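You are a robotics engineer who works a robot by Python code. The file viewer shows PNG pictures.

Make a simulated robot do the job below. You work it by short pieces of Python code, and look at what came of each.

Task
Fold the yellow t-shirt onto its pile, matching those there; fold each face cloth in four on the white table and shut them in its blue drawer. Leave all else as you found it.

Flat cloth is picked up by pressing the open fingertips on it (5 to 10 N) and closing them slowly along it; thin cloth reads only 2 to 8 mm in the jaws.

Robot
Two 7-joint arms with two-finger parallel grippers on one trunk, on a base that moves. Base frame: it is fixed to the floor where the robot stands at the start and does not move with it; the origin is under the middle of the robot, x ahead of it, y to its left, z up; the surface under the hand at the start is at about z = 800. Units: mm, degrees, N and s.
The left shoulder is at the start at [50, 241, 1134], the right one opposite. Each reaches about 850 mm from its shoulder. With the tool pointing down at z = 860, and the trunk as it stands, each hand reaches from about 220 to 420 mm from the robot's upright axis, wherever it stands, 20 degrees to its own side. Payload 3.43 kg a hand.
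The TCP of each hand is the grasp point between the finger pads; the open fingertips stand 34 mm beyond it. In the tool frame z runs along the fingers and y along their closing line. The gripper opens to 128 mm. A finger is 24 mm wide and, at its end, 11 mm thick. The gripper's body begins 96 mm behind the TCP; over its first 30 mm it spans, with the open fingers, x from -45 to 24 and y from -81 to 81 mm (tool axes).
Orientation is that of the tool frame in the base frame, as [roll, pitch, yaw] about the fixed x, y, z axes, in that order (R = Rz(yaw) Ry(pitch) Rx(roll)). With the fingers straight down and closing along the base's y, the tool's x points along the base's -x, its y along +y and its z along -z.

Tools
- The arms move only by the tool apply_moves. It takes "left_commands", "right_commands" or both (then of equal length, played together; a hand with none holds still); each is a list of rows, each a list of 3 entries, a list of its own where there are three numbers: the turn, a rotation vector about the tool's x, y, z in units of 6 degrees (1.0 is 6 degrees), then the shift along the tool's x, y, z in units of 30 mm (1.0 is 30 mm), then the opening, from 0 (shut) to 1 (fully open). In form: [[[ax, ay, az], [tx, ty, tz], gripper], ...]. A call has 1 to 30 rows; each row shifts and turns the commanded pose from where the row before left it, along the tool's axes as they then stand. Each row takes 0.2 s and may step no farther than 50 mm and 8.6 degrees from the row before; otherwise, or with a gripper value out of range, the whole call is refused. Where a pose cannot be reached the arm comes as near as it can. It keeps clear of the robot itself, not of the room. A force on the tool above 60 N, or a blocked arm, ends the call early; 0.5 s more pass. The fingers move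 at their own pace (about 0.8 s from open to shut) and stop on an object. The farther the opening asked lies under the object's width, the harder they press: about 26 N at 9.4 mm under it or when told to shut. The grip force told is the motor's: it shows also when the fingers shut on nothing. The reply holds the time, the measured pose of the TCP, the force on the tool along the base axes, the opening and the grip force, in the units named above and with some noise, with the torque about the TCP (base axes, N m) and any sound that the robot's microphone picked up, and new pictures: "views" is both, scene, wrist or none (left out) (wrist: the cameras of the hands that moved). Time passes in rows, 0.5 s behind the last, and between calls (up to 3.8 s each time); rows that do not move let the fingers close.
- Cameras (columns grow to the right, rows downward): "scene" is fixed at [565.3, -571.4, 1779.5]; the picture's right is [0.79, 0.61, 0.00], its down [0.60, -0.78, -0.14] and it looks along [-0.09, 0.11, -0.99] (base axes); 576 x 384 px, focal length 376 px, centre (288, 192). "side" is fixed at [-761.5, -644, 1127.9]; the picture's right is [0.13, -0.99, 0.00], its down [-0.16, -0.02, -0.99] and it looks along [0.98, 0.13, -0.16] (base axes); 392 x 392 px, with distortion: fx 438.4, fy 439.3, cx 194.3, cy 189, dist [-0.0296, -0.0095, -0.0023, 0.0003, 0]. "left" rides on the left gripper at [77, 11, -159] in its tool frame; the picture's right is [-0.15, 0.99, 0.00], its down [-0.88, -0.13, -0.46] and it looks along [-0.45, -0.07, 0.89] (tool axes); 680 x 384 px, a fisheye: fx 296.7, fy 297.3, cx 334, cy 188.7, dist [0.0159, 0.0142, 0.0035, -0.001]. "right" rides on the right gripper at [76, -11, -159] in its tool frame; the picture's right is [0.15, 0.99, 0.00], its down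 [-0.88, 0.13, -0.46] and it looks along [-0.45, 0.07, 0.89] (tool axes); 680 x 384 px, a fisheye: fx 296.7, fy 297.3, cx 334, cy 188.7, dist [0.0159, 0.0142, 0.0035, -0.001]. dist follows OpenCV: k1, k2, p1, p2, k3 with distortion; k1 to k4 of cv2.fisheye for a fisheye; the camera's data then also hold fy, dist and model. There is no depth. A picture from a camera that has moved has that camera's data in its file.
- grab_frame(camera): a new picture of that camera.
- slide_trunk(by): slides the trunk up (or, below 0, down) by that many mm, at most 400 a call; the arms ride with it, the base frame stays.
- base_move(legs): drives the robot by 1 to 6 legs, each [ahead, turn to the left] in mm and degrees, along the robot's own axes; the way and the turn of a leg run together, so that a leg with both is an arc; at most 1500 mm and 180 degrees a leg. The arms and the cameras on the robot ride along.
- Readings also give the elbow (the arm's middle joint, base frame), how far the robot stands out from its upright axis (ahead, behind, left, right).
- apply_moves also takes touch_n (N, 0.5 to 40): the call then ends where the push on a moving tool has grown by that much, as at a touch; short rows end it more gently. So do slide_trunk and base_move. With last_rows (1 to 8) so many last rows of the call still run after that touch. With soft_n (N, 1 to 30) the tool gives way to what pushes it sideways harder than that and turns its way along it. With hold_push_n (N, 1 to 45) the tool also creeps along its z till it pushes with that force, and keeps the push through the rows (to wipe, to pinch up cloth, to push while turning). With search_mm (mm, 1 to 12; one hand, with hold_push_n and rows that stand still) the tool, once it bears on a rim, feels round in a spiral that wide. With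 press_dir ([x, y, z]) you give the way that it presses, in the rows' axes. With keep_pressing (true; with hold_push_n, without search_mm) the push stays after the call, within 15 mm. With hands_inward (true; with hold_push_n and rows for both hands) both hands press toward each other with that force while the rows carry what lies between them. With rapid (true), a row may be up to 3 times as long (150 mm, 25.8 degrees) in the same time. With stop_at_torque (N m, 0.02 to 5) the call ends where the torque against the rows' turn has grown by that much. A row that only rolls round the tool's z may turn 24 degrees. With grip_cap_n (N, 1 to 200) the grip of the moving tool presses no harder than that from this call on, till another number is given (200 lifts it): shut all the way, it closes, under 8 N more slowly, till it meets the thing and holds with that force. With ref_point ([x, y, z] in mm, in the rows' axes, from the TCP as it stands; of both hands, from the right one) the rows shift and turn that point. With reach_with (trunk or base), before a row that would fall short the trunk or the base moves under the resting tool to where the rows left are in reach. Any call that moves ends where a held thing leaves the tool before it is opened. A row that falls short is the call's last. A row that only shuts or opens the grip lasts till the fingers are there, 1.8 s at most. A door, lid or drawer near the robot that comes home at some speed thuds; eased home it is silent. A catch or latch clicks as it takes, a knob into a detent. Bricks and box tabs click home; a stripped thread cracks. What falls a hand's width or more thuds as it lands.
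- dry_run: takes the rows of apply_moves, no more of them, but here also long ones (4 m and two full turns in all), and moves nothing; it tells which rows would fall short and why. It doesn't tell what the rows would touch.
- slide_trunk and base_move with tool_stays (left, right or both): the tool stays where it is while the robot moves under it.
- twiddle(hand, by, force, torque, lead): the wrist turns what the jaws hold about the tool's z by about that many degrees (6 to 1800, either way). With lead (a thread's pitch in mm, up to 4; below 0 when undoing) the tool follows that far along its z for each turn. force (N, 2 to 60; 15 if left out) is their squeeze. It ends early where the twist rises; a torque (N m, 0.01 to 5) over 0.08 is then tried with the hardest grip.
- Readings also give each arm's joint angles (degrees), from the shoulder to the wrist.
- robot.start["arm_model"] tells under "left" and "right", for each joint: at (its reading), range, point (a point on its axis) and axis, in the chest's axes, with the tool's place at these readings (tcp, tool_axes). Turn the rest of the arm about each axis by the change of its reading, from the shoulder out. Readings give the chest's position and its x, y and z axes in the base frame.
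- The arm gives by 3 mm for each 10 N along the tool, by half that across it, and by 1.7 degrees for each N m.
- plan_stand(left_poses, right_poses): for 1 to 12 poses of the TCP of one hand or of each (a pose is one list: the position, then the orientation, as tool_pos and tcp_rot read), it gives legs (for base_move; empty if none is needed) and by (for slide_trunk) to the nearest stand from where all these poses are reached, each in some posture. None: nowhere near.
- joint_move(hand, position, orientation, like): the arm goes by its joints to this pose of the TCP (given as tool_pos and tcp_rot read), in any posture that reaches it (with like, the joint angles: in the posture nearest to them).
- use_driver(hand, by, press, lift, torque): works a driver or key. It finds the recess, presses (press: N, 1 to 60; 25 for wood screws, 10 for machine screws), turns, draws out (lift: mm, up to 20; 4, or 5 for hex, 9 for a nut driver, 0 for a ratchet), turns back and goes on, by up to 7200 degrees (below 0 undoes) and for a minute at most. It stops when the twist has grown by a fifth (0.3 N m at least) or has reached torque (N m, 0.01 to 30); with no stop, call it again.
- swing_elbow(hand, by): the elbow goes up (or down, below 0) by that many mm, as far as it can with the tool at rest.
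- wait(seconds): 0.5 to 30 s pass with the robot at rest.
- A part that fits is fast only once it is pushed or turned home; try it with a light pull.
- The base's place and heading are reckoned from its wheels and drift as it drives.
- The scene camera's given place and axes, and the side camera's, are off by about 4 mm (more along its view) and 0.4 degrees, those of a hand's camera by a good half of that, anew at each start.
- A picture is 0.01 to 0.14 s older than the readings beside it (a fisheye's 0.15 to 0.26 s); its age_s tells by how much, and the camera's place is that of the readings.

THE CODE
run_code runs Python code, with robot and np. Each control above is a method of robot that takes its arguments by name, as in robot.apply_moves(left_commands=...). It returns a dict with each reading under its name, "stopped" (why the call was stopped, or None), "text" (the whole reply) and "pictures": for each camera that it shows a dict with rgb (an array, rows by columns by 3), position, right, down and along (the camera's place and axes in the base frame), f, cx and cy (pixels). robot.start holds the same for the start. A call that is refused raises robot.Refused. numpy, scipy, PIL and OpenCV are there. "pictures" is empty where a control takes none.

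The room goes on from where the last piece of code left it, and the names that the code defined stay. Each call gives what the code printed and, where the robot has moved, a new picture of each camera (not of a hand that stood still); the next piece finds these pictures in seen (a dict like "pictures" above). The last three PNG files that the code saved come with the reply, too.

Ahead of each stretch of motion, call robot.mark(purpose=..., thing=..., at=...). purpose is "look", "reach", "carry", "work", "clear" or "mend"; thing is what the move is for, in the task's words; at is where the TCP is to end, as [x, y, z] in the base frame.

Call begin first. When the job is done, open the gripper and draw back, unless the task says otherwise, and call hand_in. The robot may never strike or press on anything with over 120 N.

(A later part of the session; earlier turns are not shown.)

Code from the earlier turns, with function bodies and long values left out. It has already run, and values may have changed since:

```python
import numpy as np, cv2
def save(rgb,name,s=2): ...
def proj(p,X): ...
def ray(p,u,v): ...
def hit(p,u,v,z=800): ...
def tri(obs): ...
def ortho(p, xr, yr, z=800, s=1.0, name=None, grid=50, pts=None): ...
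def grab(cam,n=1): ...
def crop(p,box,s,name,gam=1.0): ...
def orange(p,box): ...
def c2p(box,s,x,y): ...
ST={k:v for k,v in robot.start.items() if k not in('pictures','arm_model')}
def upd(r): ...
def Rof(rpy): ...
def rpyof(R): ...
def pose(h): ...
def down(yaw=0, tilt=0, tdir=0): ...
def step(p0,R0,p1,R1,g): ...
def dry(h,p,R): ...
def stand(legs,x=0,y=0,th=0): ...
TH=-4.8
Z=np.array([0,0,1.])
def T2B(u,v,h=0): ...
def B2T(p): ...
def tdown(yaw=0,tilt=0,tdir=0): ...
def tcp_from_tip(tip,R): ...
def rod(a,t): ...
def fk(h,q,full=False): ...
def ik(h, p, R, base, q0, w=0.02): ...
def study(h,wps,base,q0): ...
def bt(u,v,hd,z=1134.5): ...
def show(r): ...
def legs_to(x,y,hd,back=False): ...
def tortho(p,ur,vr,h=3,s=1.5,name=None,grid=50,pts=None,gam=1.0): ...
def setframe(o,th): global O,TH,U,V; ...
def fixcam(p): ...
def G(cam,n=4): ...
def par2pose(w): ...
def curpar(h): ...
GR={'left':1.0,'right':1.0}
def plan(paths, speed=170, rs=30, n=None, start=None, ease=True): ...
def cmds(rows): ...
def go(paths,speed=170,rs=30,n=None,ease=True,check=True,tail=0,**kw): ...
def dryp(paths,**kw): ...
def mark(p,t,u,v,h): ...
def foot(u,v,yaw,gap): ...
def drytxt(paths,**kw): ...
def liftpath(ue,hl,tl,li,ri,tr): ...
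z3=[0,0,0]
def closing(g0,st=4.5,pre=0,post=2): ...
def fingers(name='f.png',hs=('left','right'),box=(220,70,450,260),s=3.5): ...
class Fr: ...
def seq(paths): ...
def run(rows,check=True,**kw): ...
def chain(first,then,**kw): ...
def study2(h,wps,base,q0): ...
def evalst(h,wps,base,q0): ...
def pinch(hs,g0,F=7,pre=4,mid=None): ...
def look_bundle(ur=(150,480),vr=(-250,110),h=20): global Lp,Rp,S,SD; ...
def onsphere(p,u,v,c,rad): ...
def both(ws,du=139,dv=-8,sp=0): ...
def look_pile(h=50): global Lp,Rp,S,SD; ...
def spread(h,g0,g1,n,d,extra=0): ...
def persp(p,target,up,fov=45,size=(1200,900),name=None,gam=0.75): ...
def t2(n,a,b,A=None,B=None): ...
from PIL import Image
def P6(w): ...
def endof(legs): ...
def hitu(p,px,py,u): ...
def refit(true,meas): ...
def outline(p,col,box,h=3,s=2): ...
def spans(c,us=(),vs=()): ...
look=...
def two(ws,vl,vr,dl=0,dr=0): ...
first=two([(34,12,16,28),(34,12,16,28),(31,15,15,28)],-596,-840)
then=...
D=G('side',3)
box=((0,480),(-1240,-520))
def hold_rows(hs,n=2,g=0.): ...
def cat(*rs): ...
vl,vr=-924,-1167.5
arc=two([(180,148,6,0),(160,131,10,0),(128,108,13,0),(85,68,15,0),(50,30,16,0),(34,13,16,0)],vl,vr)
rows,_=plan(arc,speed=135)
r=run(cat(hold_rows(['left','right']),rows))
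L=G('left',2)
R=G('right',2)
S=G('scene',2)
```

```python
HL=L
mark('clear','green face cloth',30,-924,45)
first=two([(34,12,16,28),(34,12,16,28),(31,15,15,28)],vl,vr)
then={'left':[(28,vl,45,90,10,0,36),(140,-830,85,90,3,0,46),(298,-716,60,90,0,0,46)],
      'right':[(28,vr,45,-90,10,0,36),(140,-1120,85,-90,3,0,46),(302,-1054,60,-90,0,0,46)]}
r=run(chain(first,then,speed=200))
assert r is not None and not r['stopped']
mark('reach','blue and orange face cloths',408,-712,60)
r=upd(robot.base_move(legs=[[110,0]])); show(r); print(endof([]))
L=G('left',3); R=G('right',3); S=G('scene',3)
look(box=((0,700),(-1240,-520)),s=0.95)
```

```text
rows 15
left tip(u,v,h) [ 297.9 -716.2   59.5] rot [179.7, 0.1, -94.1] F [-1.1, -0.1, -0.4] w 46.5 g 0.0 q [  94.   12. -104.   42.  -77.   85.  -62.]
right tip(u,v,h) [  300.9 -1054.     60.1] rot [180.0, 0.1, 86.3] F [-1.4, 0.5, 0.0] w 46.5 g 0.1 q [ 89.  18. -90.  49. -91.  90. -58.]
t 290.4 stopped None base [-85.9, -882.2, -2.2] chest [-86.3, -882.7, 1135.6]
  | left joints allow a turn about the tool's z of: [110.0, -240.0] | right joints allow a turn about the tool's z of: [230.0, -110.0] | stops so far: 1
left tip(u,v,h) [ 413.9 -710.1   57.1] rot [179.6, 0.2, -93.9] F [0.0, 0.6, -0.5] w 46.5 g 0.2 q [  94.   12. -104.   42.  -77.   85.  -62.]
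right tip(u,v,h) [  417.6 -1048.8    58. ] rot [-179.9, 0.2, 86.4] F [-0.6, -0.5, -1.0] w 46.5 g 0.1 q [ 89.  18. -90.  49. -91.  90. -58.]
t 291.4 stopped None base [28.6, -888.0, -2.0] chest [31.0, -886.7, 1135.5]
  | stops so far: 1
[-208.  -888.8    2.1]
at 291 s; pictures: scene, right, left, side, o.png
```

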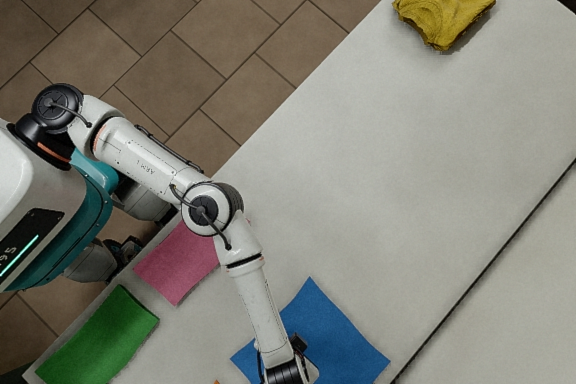

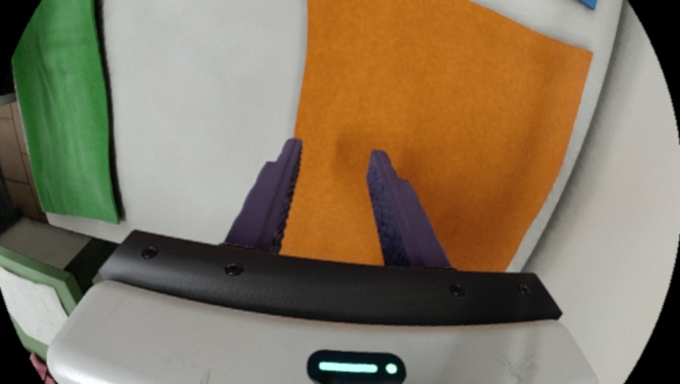

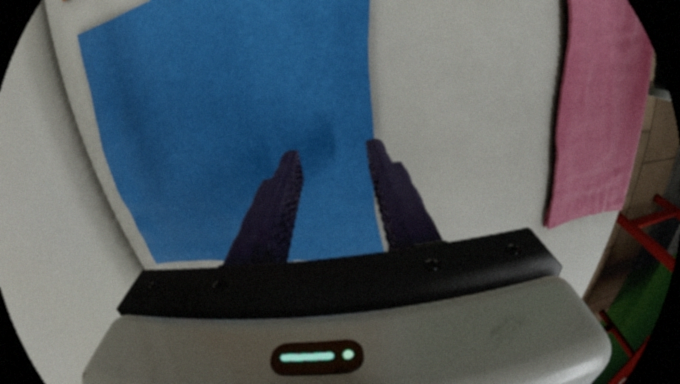

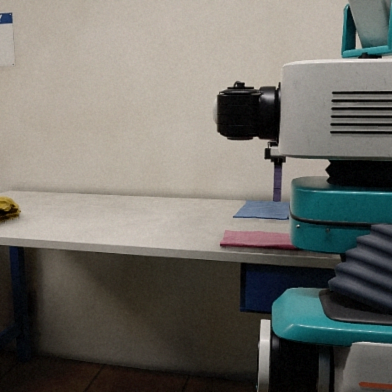

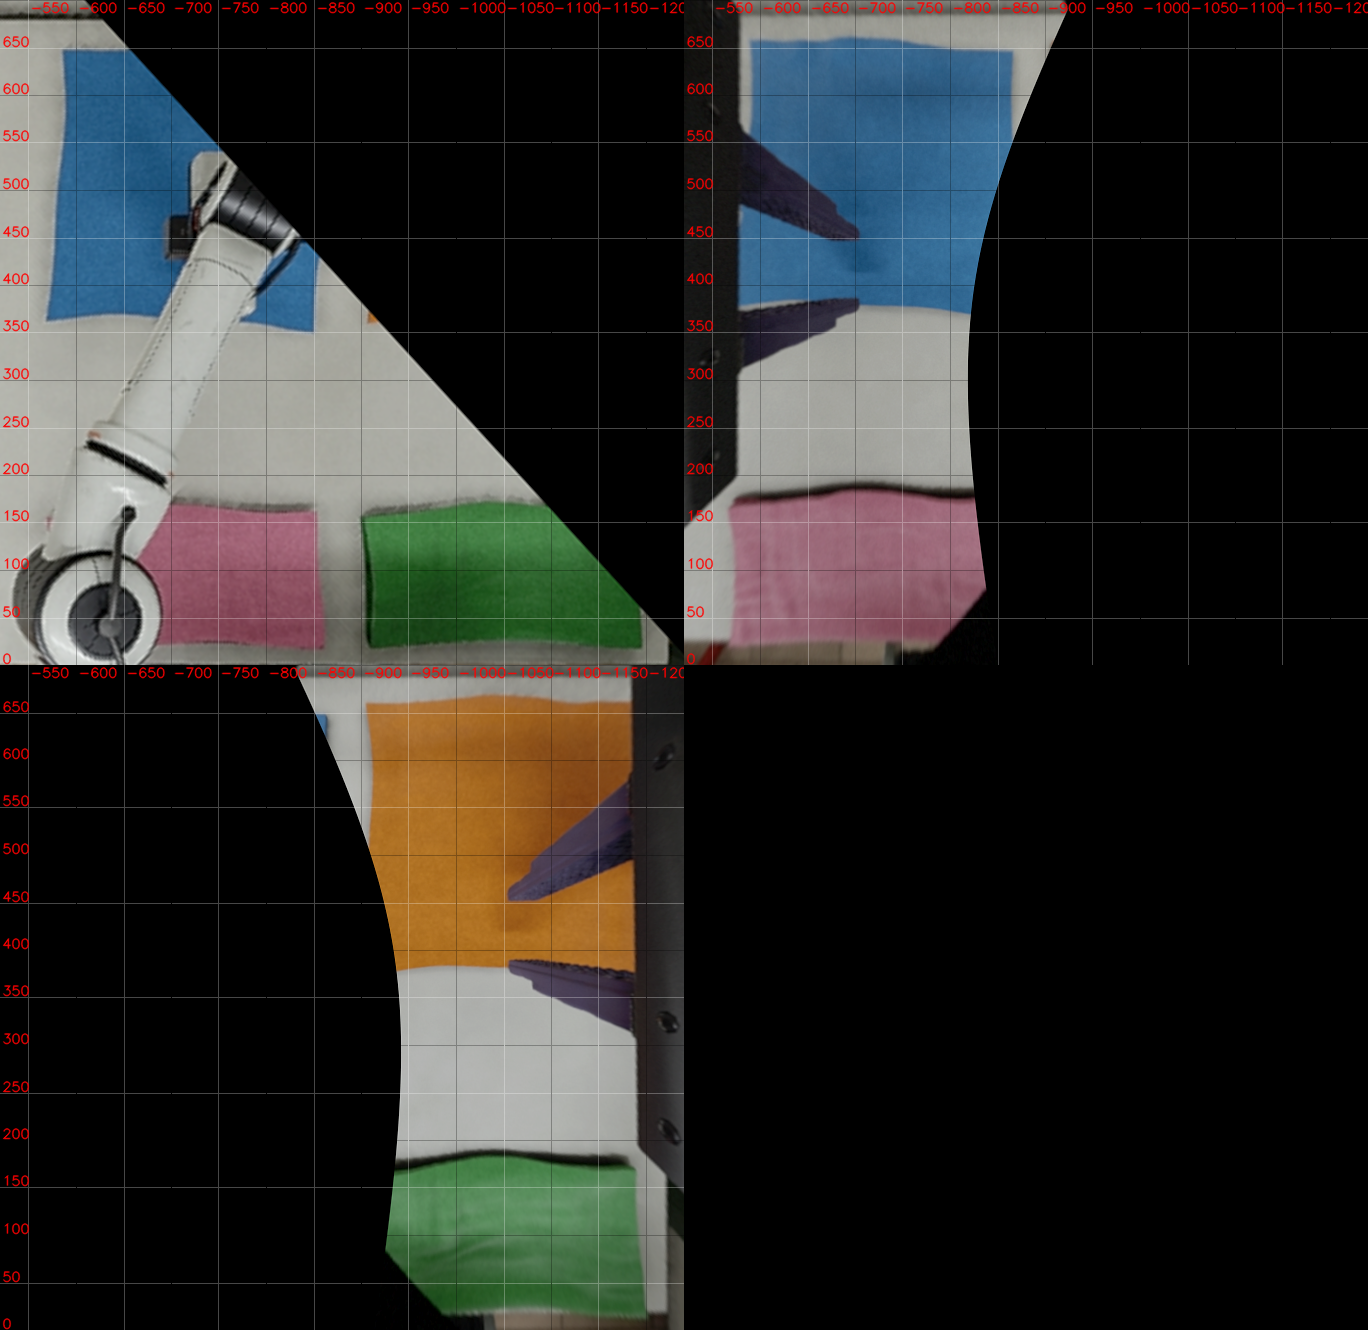

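```python
setframe(T2B(10.5,-1)[:2],TH); S=G('scene',4); L=G('left',6); R=G('right',6)
a=persp(L,T2B(140,-700,5),Z,fov=50,size=(1200,450),gam=0.5); b=persp(R,T2B(140,-1060,5),Z,fov=50,size=(1200,450),gam=0.5)
Image.fromarray(np.vstack([a['rgb'],b['rgb']])).save('a.png')
crop(S,(20,180,260,384),5,'s.png',0.7)
box=((300,700),(-1240,-520))
print(spans(outline(L,'blue',box),(500,620),(-600,-715,-820))); print(spans(outline(R,'orange',box),(400,600),(-950,-1050,-1150)))
print(np.round(curpar('left')),np.round(curpar('right')),endof([]))
```

```text
u500: v -644..-851 | u620: v -589..-864 | v-600: u 370..648 (mid 510) | v-715: u 368..650 (mid 509) | v-820: u 358..638 (mid 498)
u400: v -930..-1190 | u600: v -909..-1186 | v-950: u 370..650 (mid 510) | v-1050: u 372..659 (mid 515) | v-1150: u 370..652 (mid 512)
[ 403. -709.   57.   90.   -0.    0.] [  407. -1048.    58.   -90.    -0.    -0.] [-218.5 -887.8    2.1]
at 291 s; pictures: a.png, s.png
```

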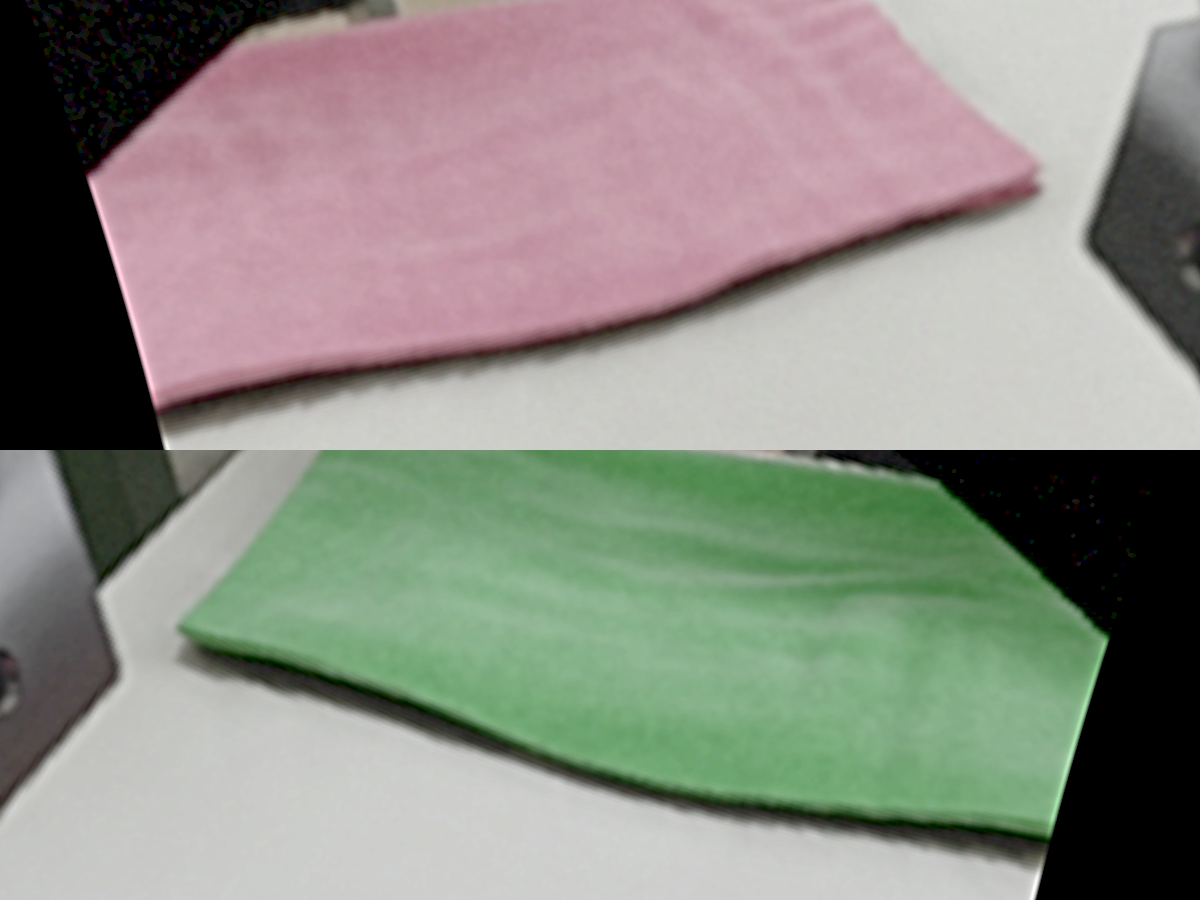

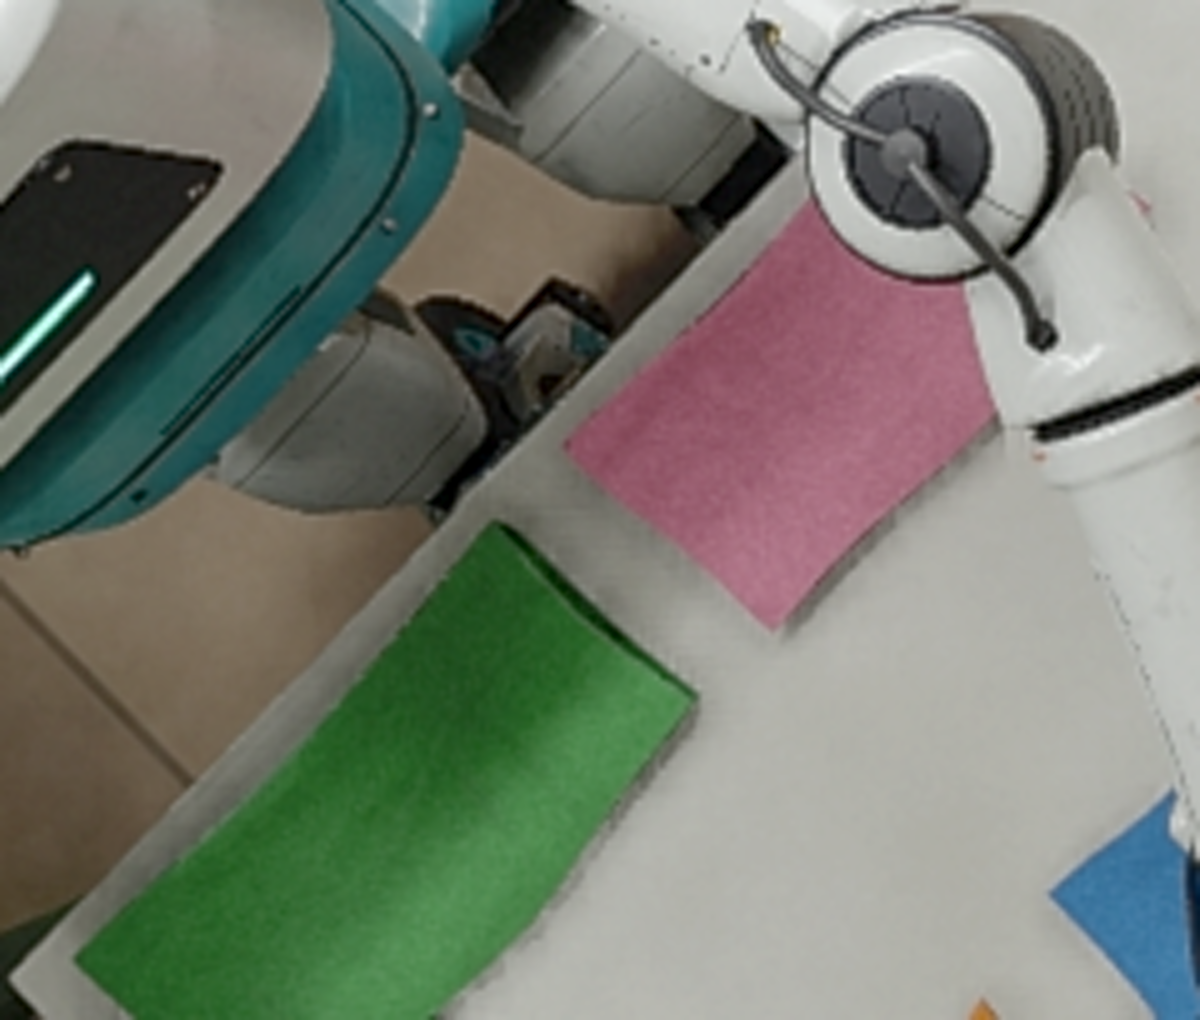

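```python
mark('reach','blue and orange face cloths',411,-715,4)
r=go({'left':[(411,-715,7.5,90,0,0,46)],'right':[(415,-1049,7.5,-90,0,0,46)]},speed=120)
assert r is not None and not r['stopped']
mark('carry','blue and orange face cloths',243,-715,4)
cl,cr=curpar('left'),curpar('right')
rows,_=plan({'left':[(cl[0]-168,cl[1],cl[2],*cl[3:],46)],'right':[(cr[0]-168,cr[1],cr[2],*cr[3:],46)]},speed=110)
r=run(cat(hold_rows(['left','right'],3,46/128),rows),hold_push_n=5)
L=G('left',2); R=G('right',2); S=G('scene',2)
look(box=((0,600),(-1240,-520)),s=0.95)
```

```text
rows 5
left tip(u,v,h) [ 409.1 -714.6    9.8] rot [-179.9, -0.2, -93.9] F [-0.5, -0.9, 0.5] w 46.5 g 0.0 q [  89.    8. -105.   36.  -78.   80.  -65.]
right tip(u,v,h) [  412.6 -1049.1     9.8] rot [179.8, 0.2, 86.0] F [-0.1, -0.4, -0.8] w 46.5 g 0.1 q [ 85.  16. -91.  44. -92.  85. -60.]
t 292.9 stopped None base [28.6, -887.9, -2.0] chest [27.9, -886.6, 1135.6]
  | left joints allow a turn about the tool's z of: [100.0, -240.0] | right joints allow a turn about the tool's z of: [230.0, -110.0] | stops so far: 1
rows 13
left tip(u,v,h) [ 241.6 -714.9    4.2] rot [-179.5, -0.2, -93.9] F [1.6, -0.5, 4.0] w 45.3 g 0.1 q [  96.   35. -109.   99.  -88.   74.  -29.]
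right tip(u,v,h) [  247.  -1048.9     3.7] rot [179.4, -0.4, 85.9] F [2.7, -0.3, 6.3] w 45.3 g 0.1 q [ 83.  41. -92. 102. -97.  84. -27.]
t 296.0 stopped None base [28.6, -888.0, -2.0] chest [27.7, -886.6, 1135.6]
  | left joints allow a turn about the tool's z of: [140.0, -200.0] | right joints allow a turn about the tool's z of: [200.0, -140.0] | stops so far: 1
at 296 s; pictures: scene, right, left, side, o.png
```

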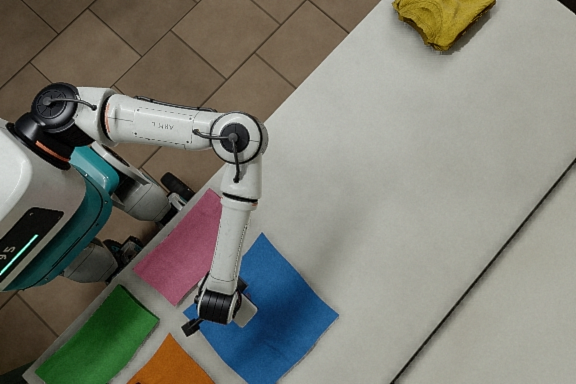

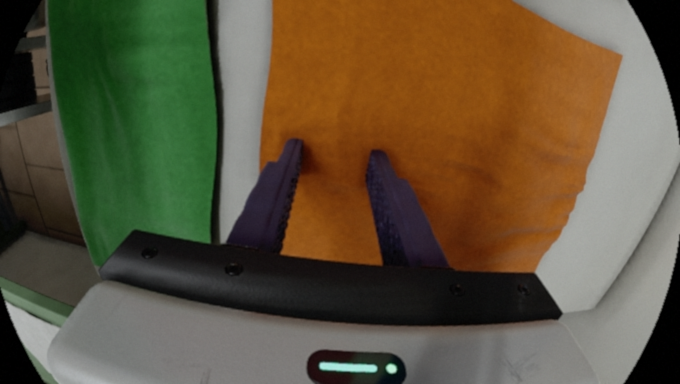

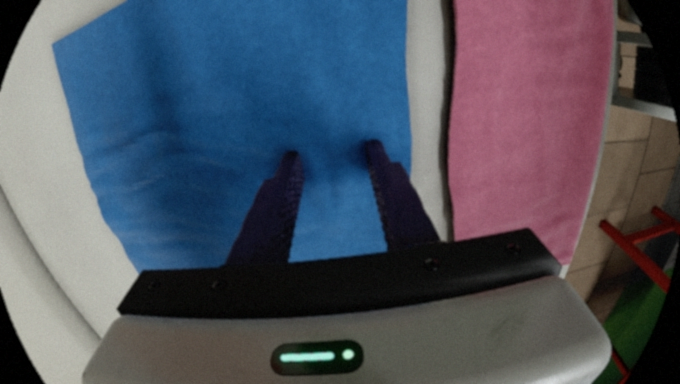

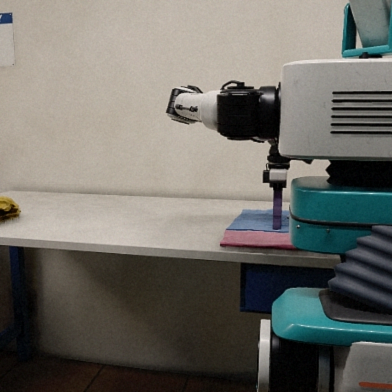

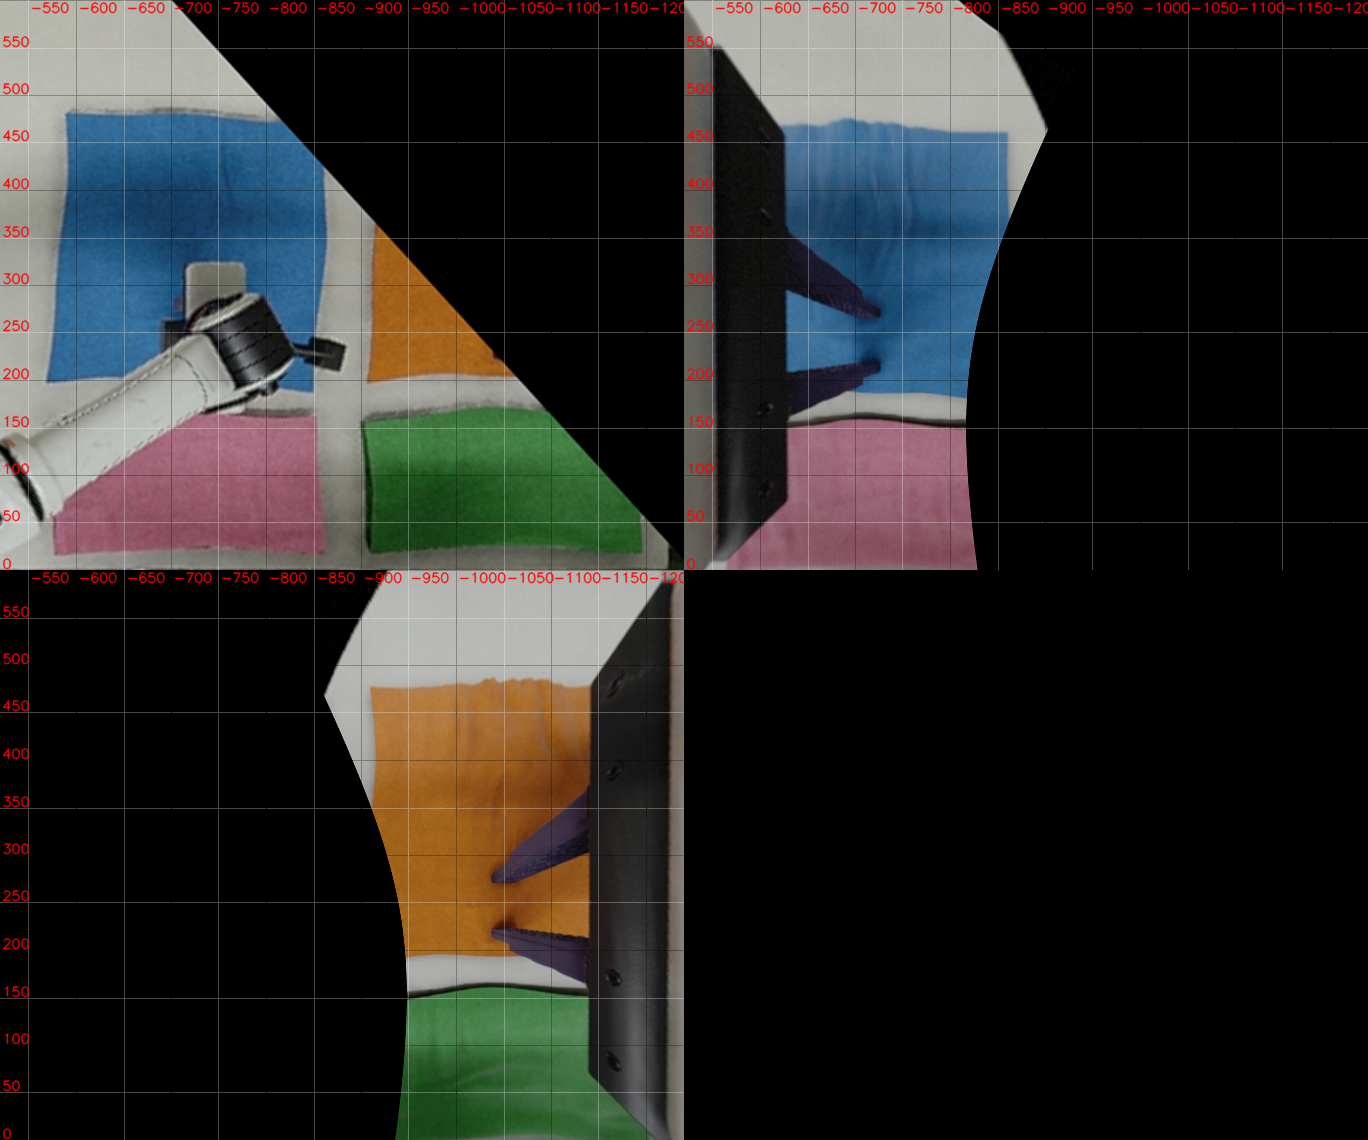

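```python
setframe(T2B(-9.5,1)[:2],TH); S=G('scene',3); print(endof([]))
cl,cr=curpar('left'),curpar('right')
mark('reach','orange face cloth',343,-934,45)
r=go({'left':[(cl[0]+3,cl[1]-2,30,90,0,0,46),(300,-820,62,90,0,0,46),(343,-934,45,90,0,0,46)],
      'right':[(cr[0]+3,cr[1]-3,30,-90,0,0,46),(305,-1115,62,-90,0,0,46),(345,-1172,45,-90,0,0,46)]},speed=190)
L=G('left',3); R=G('right',3); S=G('scene',3)
look(box=((100,560),(-1240,-800)),s=1.4)
box=((150,560),(-1240,-860))
for nm,p in (('S',S),('L',L),('R',R)):
    print(nm,spans(outline(p,'orange',box),(325,345,365),(-920,-935,-950,-1150,-1170,-1180)))
```

```text
[-209.  -888.8    2.1]
rows 10
left tip(u,v,h) [ 341.4 -934.    41.1] rot [179.6, 0.2, -94.4] F [-0.4, 1.4, -1.0] w 45.3 g 0.0 q [  92.  -13. -101.   39.  -80.   84.  -41.]
right tip(u,v,h) [  343.5 -1172.     41.5] rot [-179.8, 0.3, 85.9] F [-2.5, 0.8, 0.6] w 45.3 g 0.0 q [ 86.  45. -89.  78. -92.  89. -55.]
t 298.4 stopped None base [28.6, -887.9, -2.0] chest [28.0, -886.5, 1135.6]
  | left joints allow a turn about the tool's z of: [130.0, -210.0] | right joints allow a turn about the tool's z of: [220.0, -110.0] | stops so far: 1
S u325: v -910..-953 | u345: v -912..-935 | u365: v -914..-916 | v-920: u 254..362 (mid 308) | v-935: u 266..346 (mid 306) | v-950: u 280..329 (mid 304) | v-1150: - | v-1170: - | v-1180: -
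L u325: v -912..-1046 | u345: v -914..-1050 | u365: v -916..-1054 | v-920: u 198..482 (mid 340) | v-935: u 200..482 (mid 342) | v-950: u 204..482 (mid 343) | v-1150: - | v-1170: - | v-1180: -
R u325: v -1059..-1192 | u345: v -1056..-1193 | u365: v -1052..-1192 | v-920: - | v-935: - | v-950: - | v-1150: u 200..486 (mid 344) | v-1170: u 199..488 (mid 344) | v-1180: u 198..488 (mid 343)
at 298 s; pictures: scene, right, left, side, o.png
```

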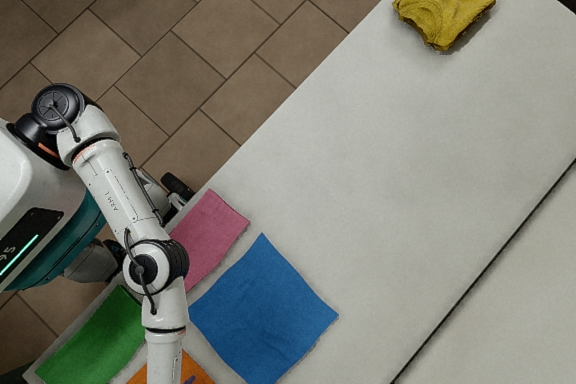

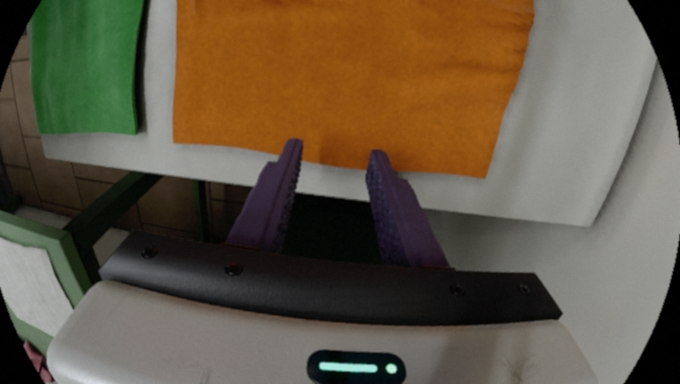

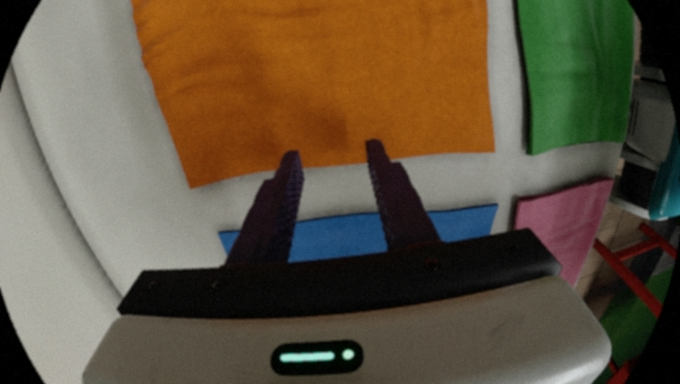

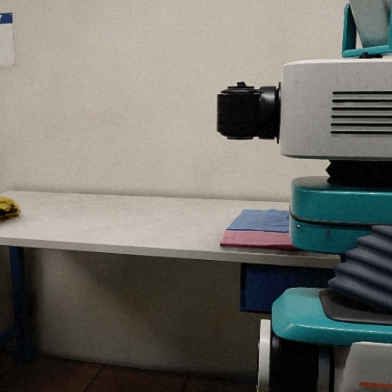

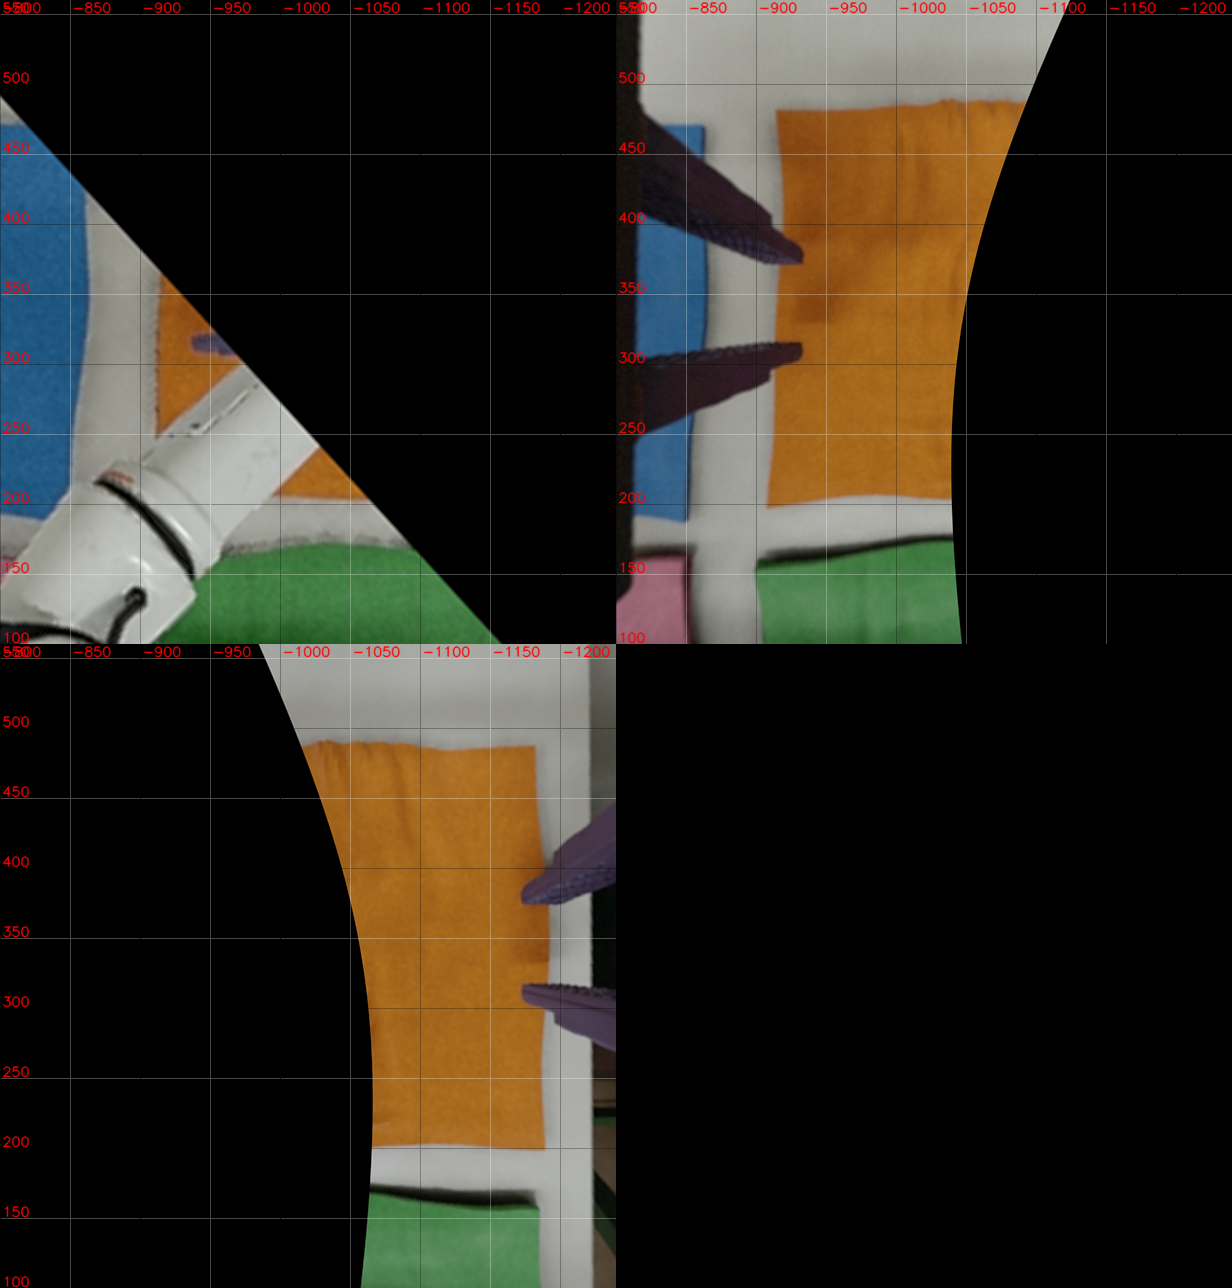

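```python
mark('reach','orange face cloth',342,-933,3)
r=go({'left':[(342,-933,7.5,90,0,0,46)],'right':[(344,-1173,7.5,-90,0,0,46)]},speed=120)
assert r is not None and not r['stopped']
r=pinch(['left','right'],46,F=7,pre=3,mid=[27,10])
L=G('left',2); R=G('right',2)
box=((150,560),(-1240,-860))
print(spans(outline(L,'orange',box),(),(-960,))); print(spans(outline(R,'orange',box),(),(-1145,)))
```

```text
rows 4
left tip(u,v,h) [ 342.3 -932.8    6.8] rot [180.0, -0.1, -93.8] F [-1.2, 0.7, 1.0] w 45.3 g 0.0 q [  88.  -12. -103.   39.  -81.   81.  -41.]
right tip(u,v,h) [  343.8 -1173.      7.3] rot [-179.8, 0.3, 85.9] F [-1.9, 1.2, 0.1] w 45.3 g 0.1 q [ 83.  45. -90.  77. -94.  85. -56.]
t 299.7 stopped None base [28.6, -888.0, -2.0] chest [27.9, -886.6, 1135.6]
  | left joints allow a turn about the tool's z of: [130.0, -210.0] | right joints allow a turn about the tool's z of: [230.0, -110.0] | stops so far: 1
pinch s 2.6999999999999886
left tip(u,v,h) [ 341.7 -932.8    3.8] rot [-179.7, 0.0, -93.8] F [-3.2, 1.1, 7.5] w 10.8 g 2.1 q [  88.  -13. -103.   39.  -82.   80.  -41.]
right tip(u,v,h) [  343.6 -1172.6     3.7] rot [179.7, 0.1, 85.9] F [-0.8, 0.1, 7.1] w 11.4 g 2.8 q [ 82.  45. -90.  77. -94.  84. -56.]
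t 302.4 stopped None base [28.5, -888.0, -2.0] chest [26.6, -886.2, 1135.7]
  | left joints allow a turn about the tool's z of: [130.0, -210.0] | right joints allow a turn about the tool's z of: [230.0, -110.0] | stops so far: 1
v-960: u 222..466 (mid 344)
v-1145: u 218..471 (mid 344)
at 302 s; pictures: scene, right, left, side
```

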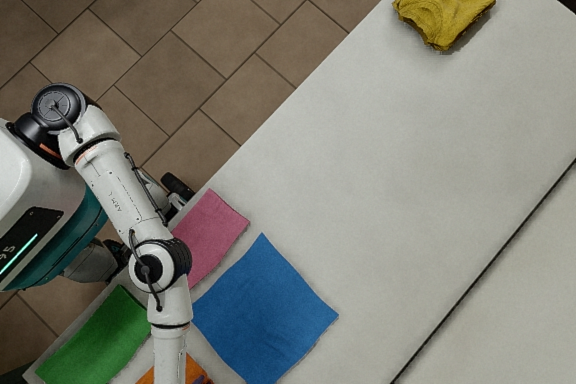

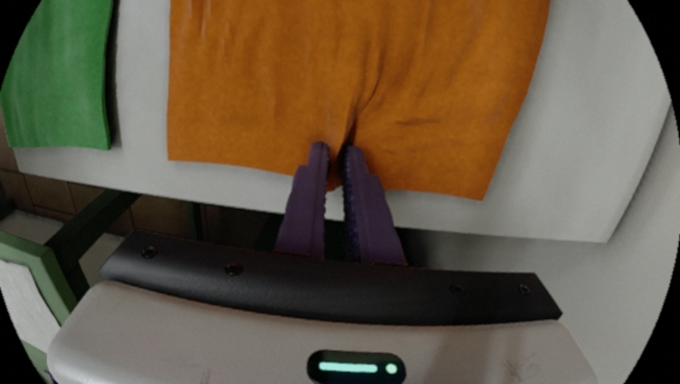

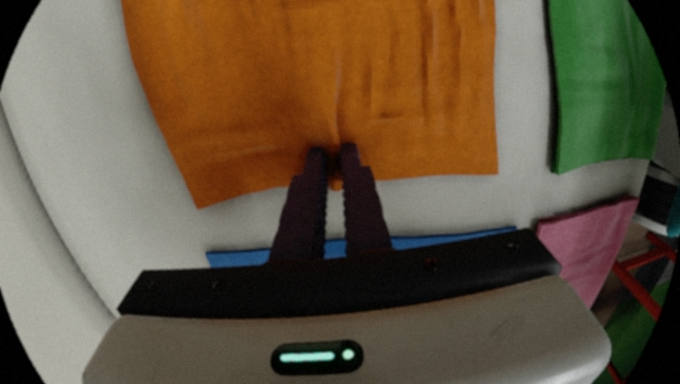

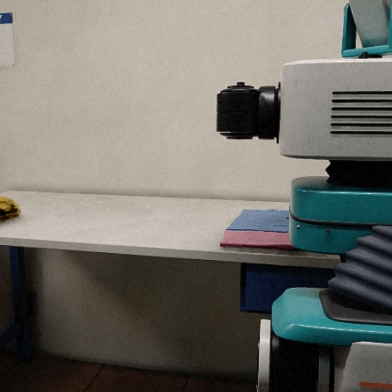

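```python
def layarc(ue,vl,vr):
    return two([(ue+143,148,6,0),(ue+126,131,10,0),(ue+94,108,13,0),(ue+51,68,15,0),(ue+16,30,16,0),(ue,13,16,0)],vl,vr)
mark('work','orange face cloth',203,-930,11)
vl,vr=-929,-1169
arc=layarc(203,vl,vr)
arc['left'].insert(0,(344,-931,70,90,2,0,0)); arc['right'].insert(0,(345,-1171,70,-90,2,0,0))
rows,_=plan(arc,speed=135)
r=run(cat(hold_rows(['left','right']),rows))
assert r is not None and not r['stopped'] and min(ST['left_width'],ST['right_width'])>2.5
mark('reach','blue face cloth',340,-600,45)
first=two([(203,12,16,28),(203,12,16,28),(200,15,15,28)],vl,vr)
then={'left':[(197,vl+2,45,90,10,0,36),(270,-765,80,89,4,0,46),(340,-600,45,88,0,0,46)],
      'right':[(197,vr+2,45,-90,10,0,36),(265,-1006,80,-91,4,0,46),(330,-843,45,-92,0,0,46)]}
r=run(chain(first,then,speed=200))
L=G('left',3); R=G('right',3); S=G('scene',3)
look(box=((0,560),(-1240,-520)),s=0.95)
box=((150,560),(-900,-520))
for nm,p in (('S',S),('L',L),('R',R)):
    print(nm,spans(outline(p,'blue',box),(315,335,355),(-592,-600,-620,-820,-842)))
```

```text
rows 17
left tip(u,v,h) [ 203.7 -928.7   10.3] rot [-164.3, 0.1, -93.9] F [-2.2, -0.7, 0.3] w 4.5 g 25.8 q [  99.    1. -110.  101. -101.   71.   12.]
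right tip(u,v,h) [  202.2 -1169.9    10.7] rot [164.5, 0.1, 86.3] F [0.3, -0.2, 2.0] w 4.2 g 25.3 q [  80.   74.  -93.  130. -114.   74.  -28.]
t 307.0 stopped None base [28.6, -888.0, -2.0] chest [27.8, -886.7, 1135.2]
  | left joints allow a turn about the tool's z of: [180.0, -190.0] | right joints allow a turn about the tool's z of: [200.0, -140.0] | stops so far: 1
rows 16
left tip(u,v,h) [ 340.8 -600.    44.4] rot [180.0, -0.2, -96.2] F [-0.4, -0.9, 0.2] w 45.6 g 0.1 q [  97.   39. -105.   74.  -82.   81.  -60.]
right tip(u,v,h) [ 331.6 -843.6   44.6] rot [-179.9, 0.1, 83.8] F [-2.6, -2.1, -1.8] w 44.4 g 0.1 q [ 87.  -2. -89.  54. -93.  90. -30.]
t 310.7 stopped None base [28.6, -888.0, -2.0] chest [27.9, -886.8, 1135.2]
  | left joints allow a turn about the tool's z of: [110.0, -230.0] | right joints allow a turn about the tool's z of: [200.0, -140.0] | stops so far: 1
S u315: v -640..-862 | u335: v -659..-863 | u355: v -678..-866 | v-592: u 198..482 (mid 340) | v-600: u 199..482 (mid 340) | v-620: u 201..481 (mid 341) | v-820: u 190..471 (mid 330) | v-842: u 186..447 (mid 317)
L u315: v -580..-712 | u335: v -582..-716 | u355: v -584..-720 | v-592: u 198..482 (mid 340) | v-600: u 200..482 (mid 340) | v-620: u 202..480 (mid 341) | v-820: - | v-842: -
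R u315: v -730..-862 | u335: v -728..-864 | u355: v -724..-864 | v-592: - | v-600: - | v-620: - | v-820: u 188..474 (mid 331) | v-842: u 184..475 (mid 330)
at 311 s; pictures: scene, right, left, side, o.png
```

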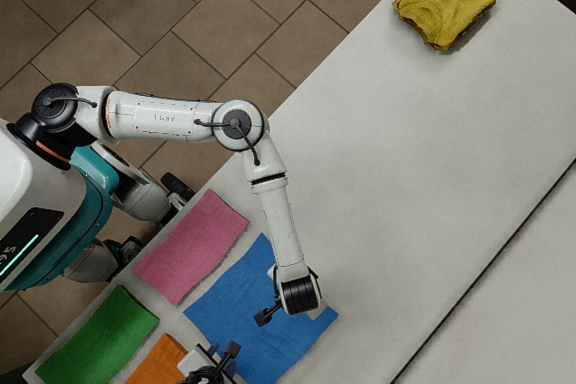

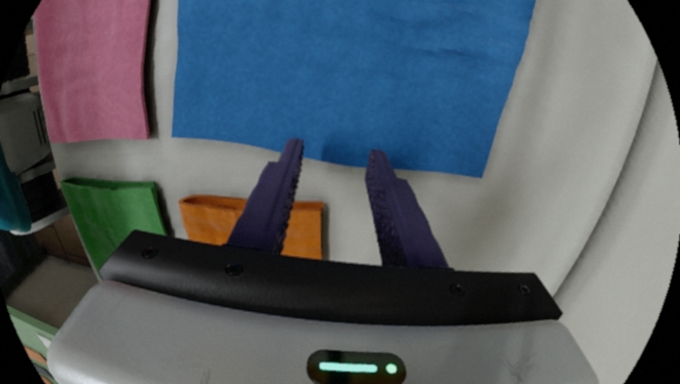

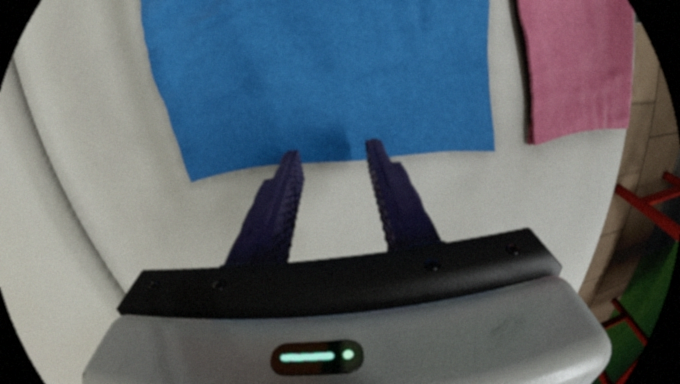

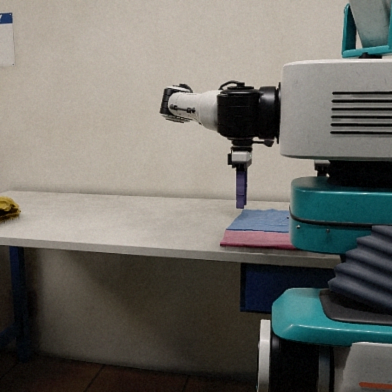

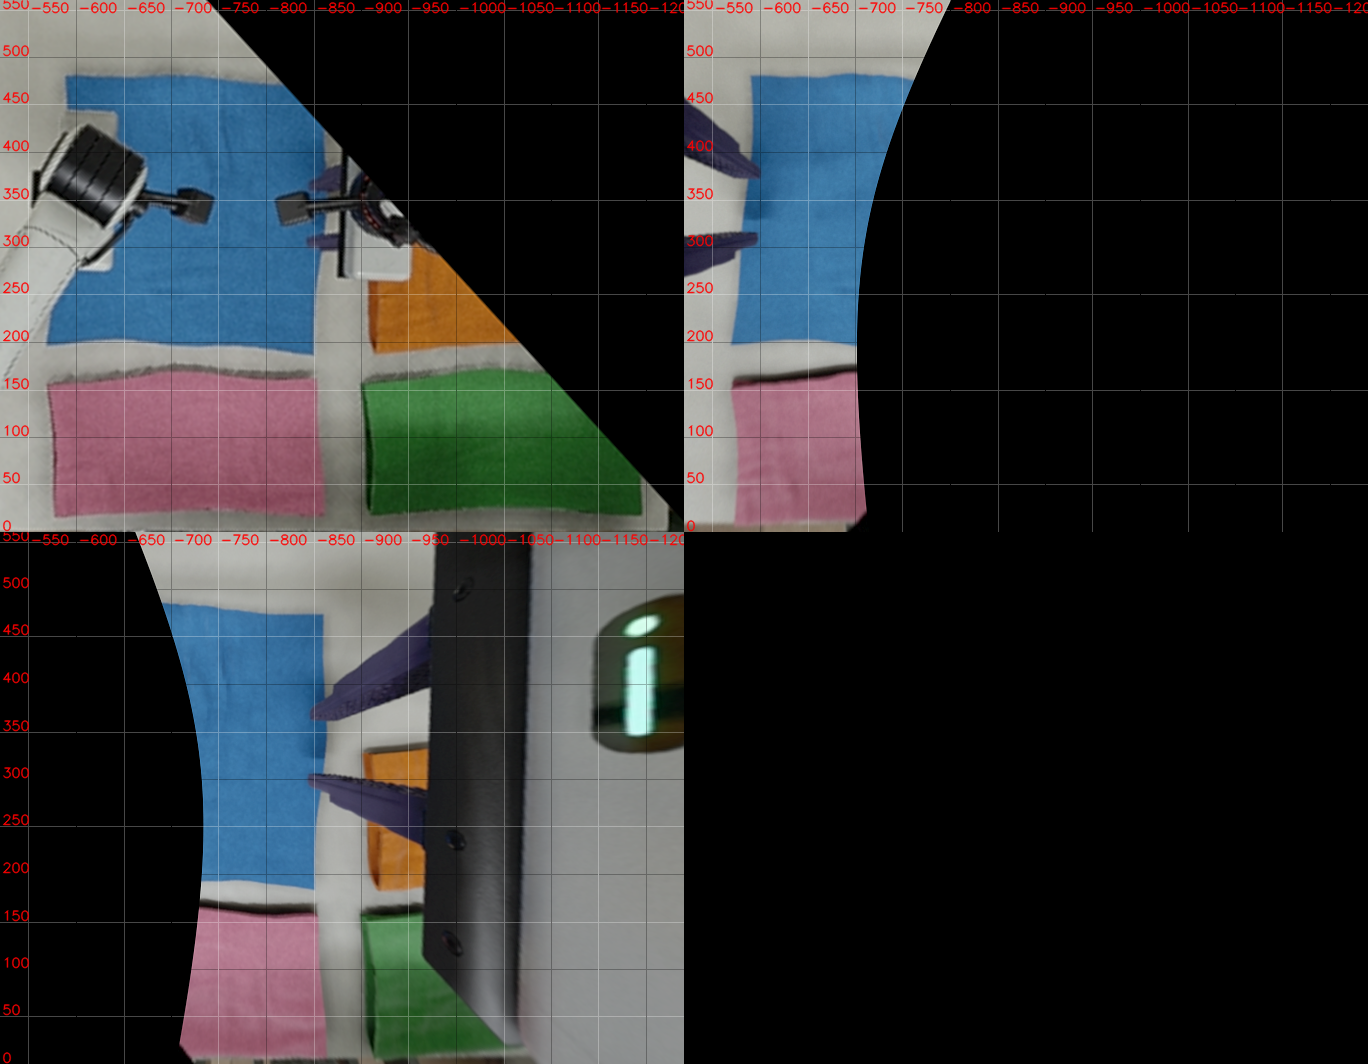

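```python
mark('reach','blue face cloth',340.5,-602,3)
r=go({'left':[(340.5,-602,7.5,88,0,0,46)],'right':[(330,-843,7.5,-92,0,0,46)]},speed=120)
assert r is not None and not r['stopped']
r=pinch(['left','right'],46,F=7,pre=3,mid=[27,10])
L=G('left',1); R=G('right',1)
box=((150,560),(-900,-520)); cL=outline(L,'blue',box); cR=outline(R,'blue',box)
print(spans(cL,(),(-630,))); print(spans(cR,(),(-815,)))
def wid(c,v): k=c[np.abs(c[:,1]-v)<0.6]; return k[:,0].max()-k[:,0].min()
assert not r['stopped'] and wid(cL,-630)<260 and wid(cR,-815)<262
mark('work','blue face cloth',203,-598,11)
vl,vr=-598,-839
arc=layarc(203,vl,vr)
arc['left'].insert(0,(342,-600,70,89,2,0,0)); arc['right'].insert(0,(338,-841,70,-91,2,0,0))
rows,_=plan(arc,speed=135)
r=run(cat(hold_rows(['left','right']),rows))
L=G('left',3); R=G('right',3); S=G('scene',3)
look(box=((0,420),(-1240,-520)),h=6,s=0.95)
```

```text
rows 4
left tip(u,v,h) [ 339.7 -602.3    7.8] rot [-179.9, -0.1, -96.2] F [-0.8, -1.0, 0.0] w 45.6 g 0.0 q [  94.   38. -108.   74.  -83.   76.  -60.]
right tip(u,v,h) [ 330.5 -842.8    7.5] rot [-180.0, 0.1, 83.8] F [-1.0, -0.6, -0.8] w 44.4 g 0.0 q [ 84.  -2. -91.  54. -95.  86. -30.]
t 311.9 stopped None base [28.6, -888.0, -2.0] chest [27.9, -886.7, 1136.0]
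  | left joints allow a turn about the tool's z of: [110.0, -230.0] | right joints allow a turn about the tool's z of: [200.0, -140.0] | stops so far: 1
pinch s 2.1000000000000227
left tip(u,v,h) [ 340.6 -603.4    3.8] rot [-179.5, 0.0, -96.2] F [-0.9, -0.8, 6.8] w 10.5 g 2.8 q [  93.   38. -108.   73.  -83.   75.  -59.]
right tip(u,v,h) [ 330.4 -842.2    3.5] rot [179.9, -0.3, 83.9] F [-3.2, -1.0, 7.0] w 10.5 g 3.6 q [ 83.  -2. -91.  53. -95.  85. -30.]
t 314.0 stopped None base [28.6, -888.0, -2.0] chest [26.8, -886.9, 1136.0]
  | left joints allow a turn about the tool's z of: [110.0, -230.0] | right joints allow a turn about the tool's z of: [200.0, -140.0] | stops so far: 1
v-630: u 220..463 (mid 342)
v-815: u 204..459 (mid 332)
rows 17
left tip(u,v,h) [ 203.  -597.2   10.3] rot [-164.6, 0.0, -94.1] F [-0.6, 0.4, 1.0] w 4.5 g 26.3 q [  97.   67. -112.  127. -111.   68.  -28.]
right tip(u,v,h) [ 202.8 -839.     8.5] rot [164.1, 0.1, 86.0] F [-1.1, -2.7, 2.1] w 4.5 g 25.7 q [  86.    7.  -99.  104. -112.   85.   11.]
t 318.7 stopped None base [28.6, -888.0, -2.0] chest [27.9, -886.8, 1135.9]
  | left joints allow a turn about the tool's z of: [150.0, -200.0] | right joints allow a turn about the tool's z of: [180.0, -190.0] | stops so far: 1
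at 319 s; pictures: scene, right, left, side, o.png
```

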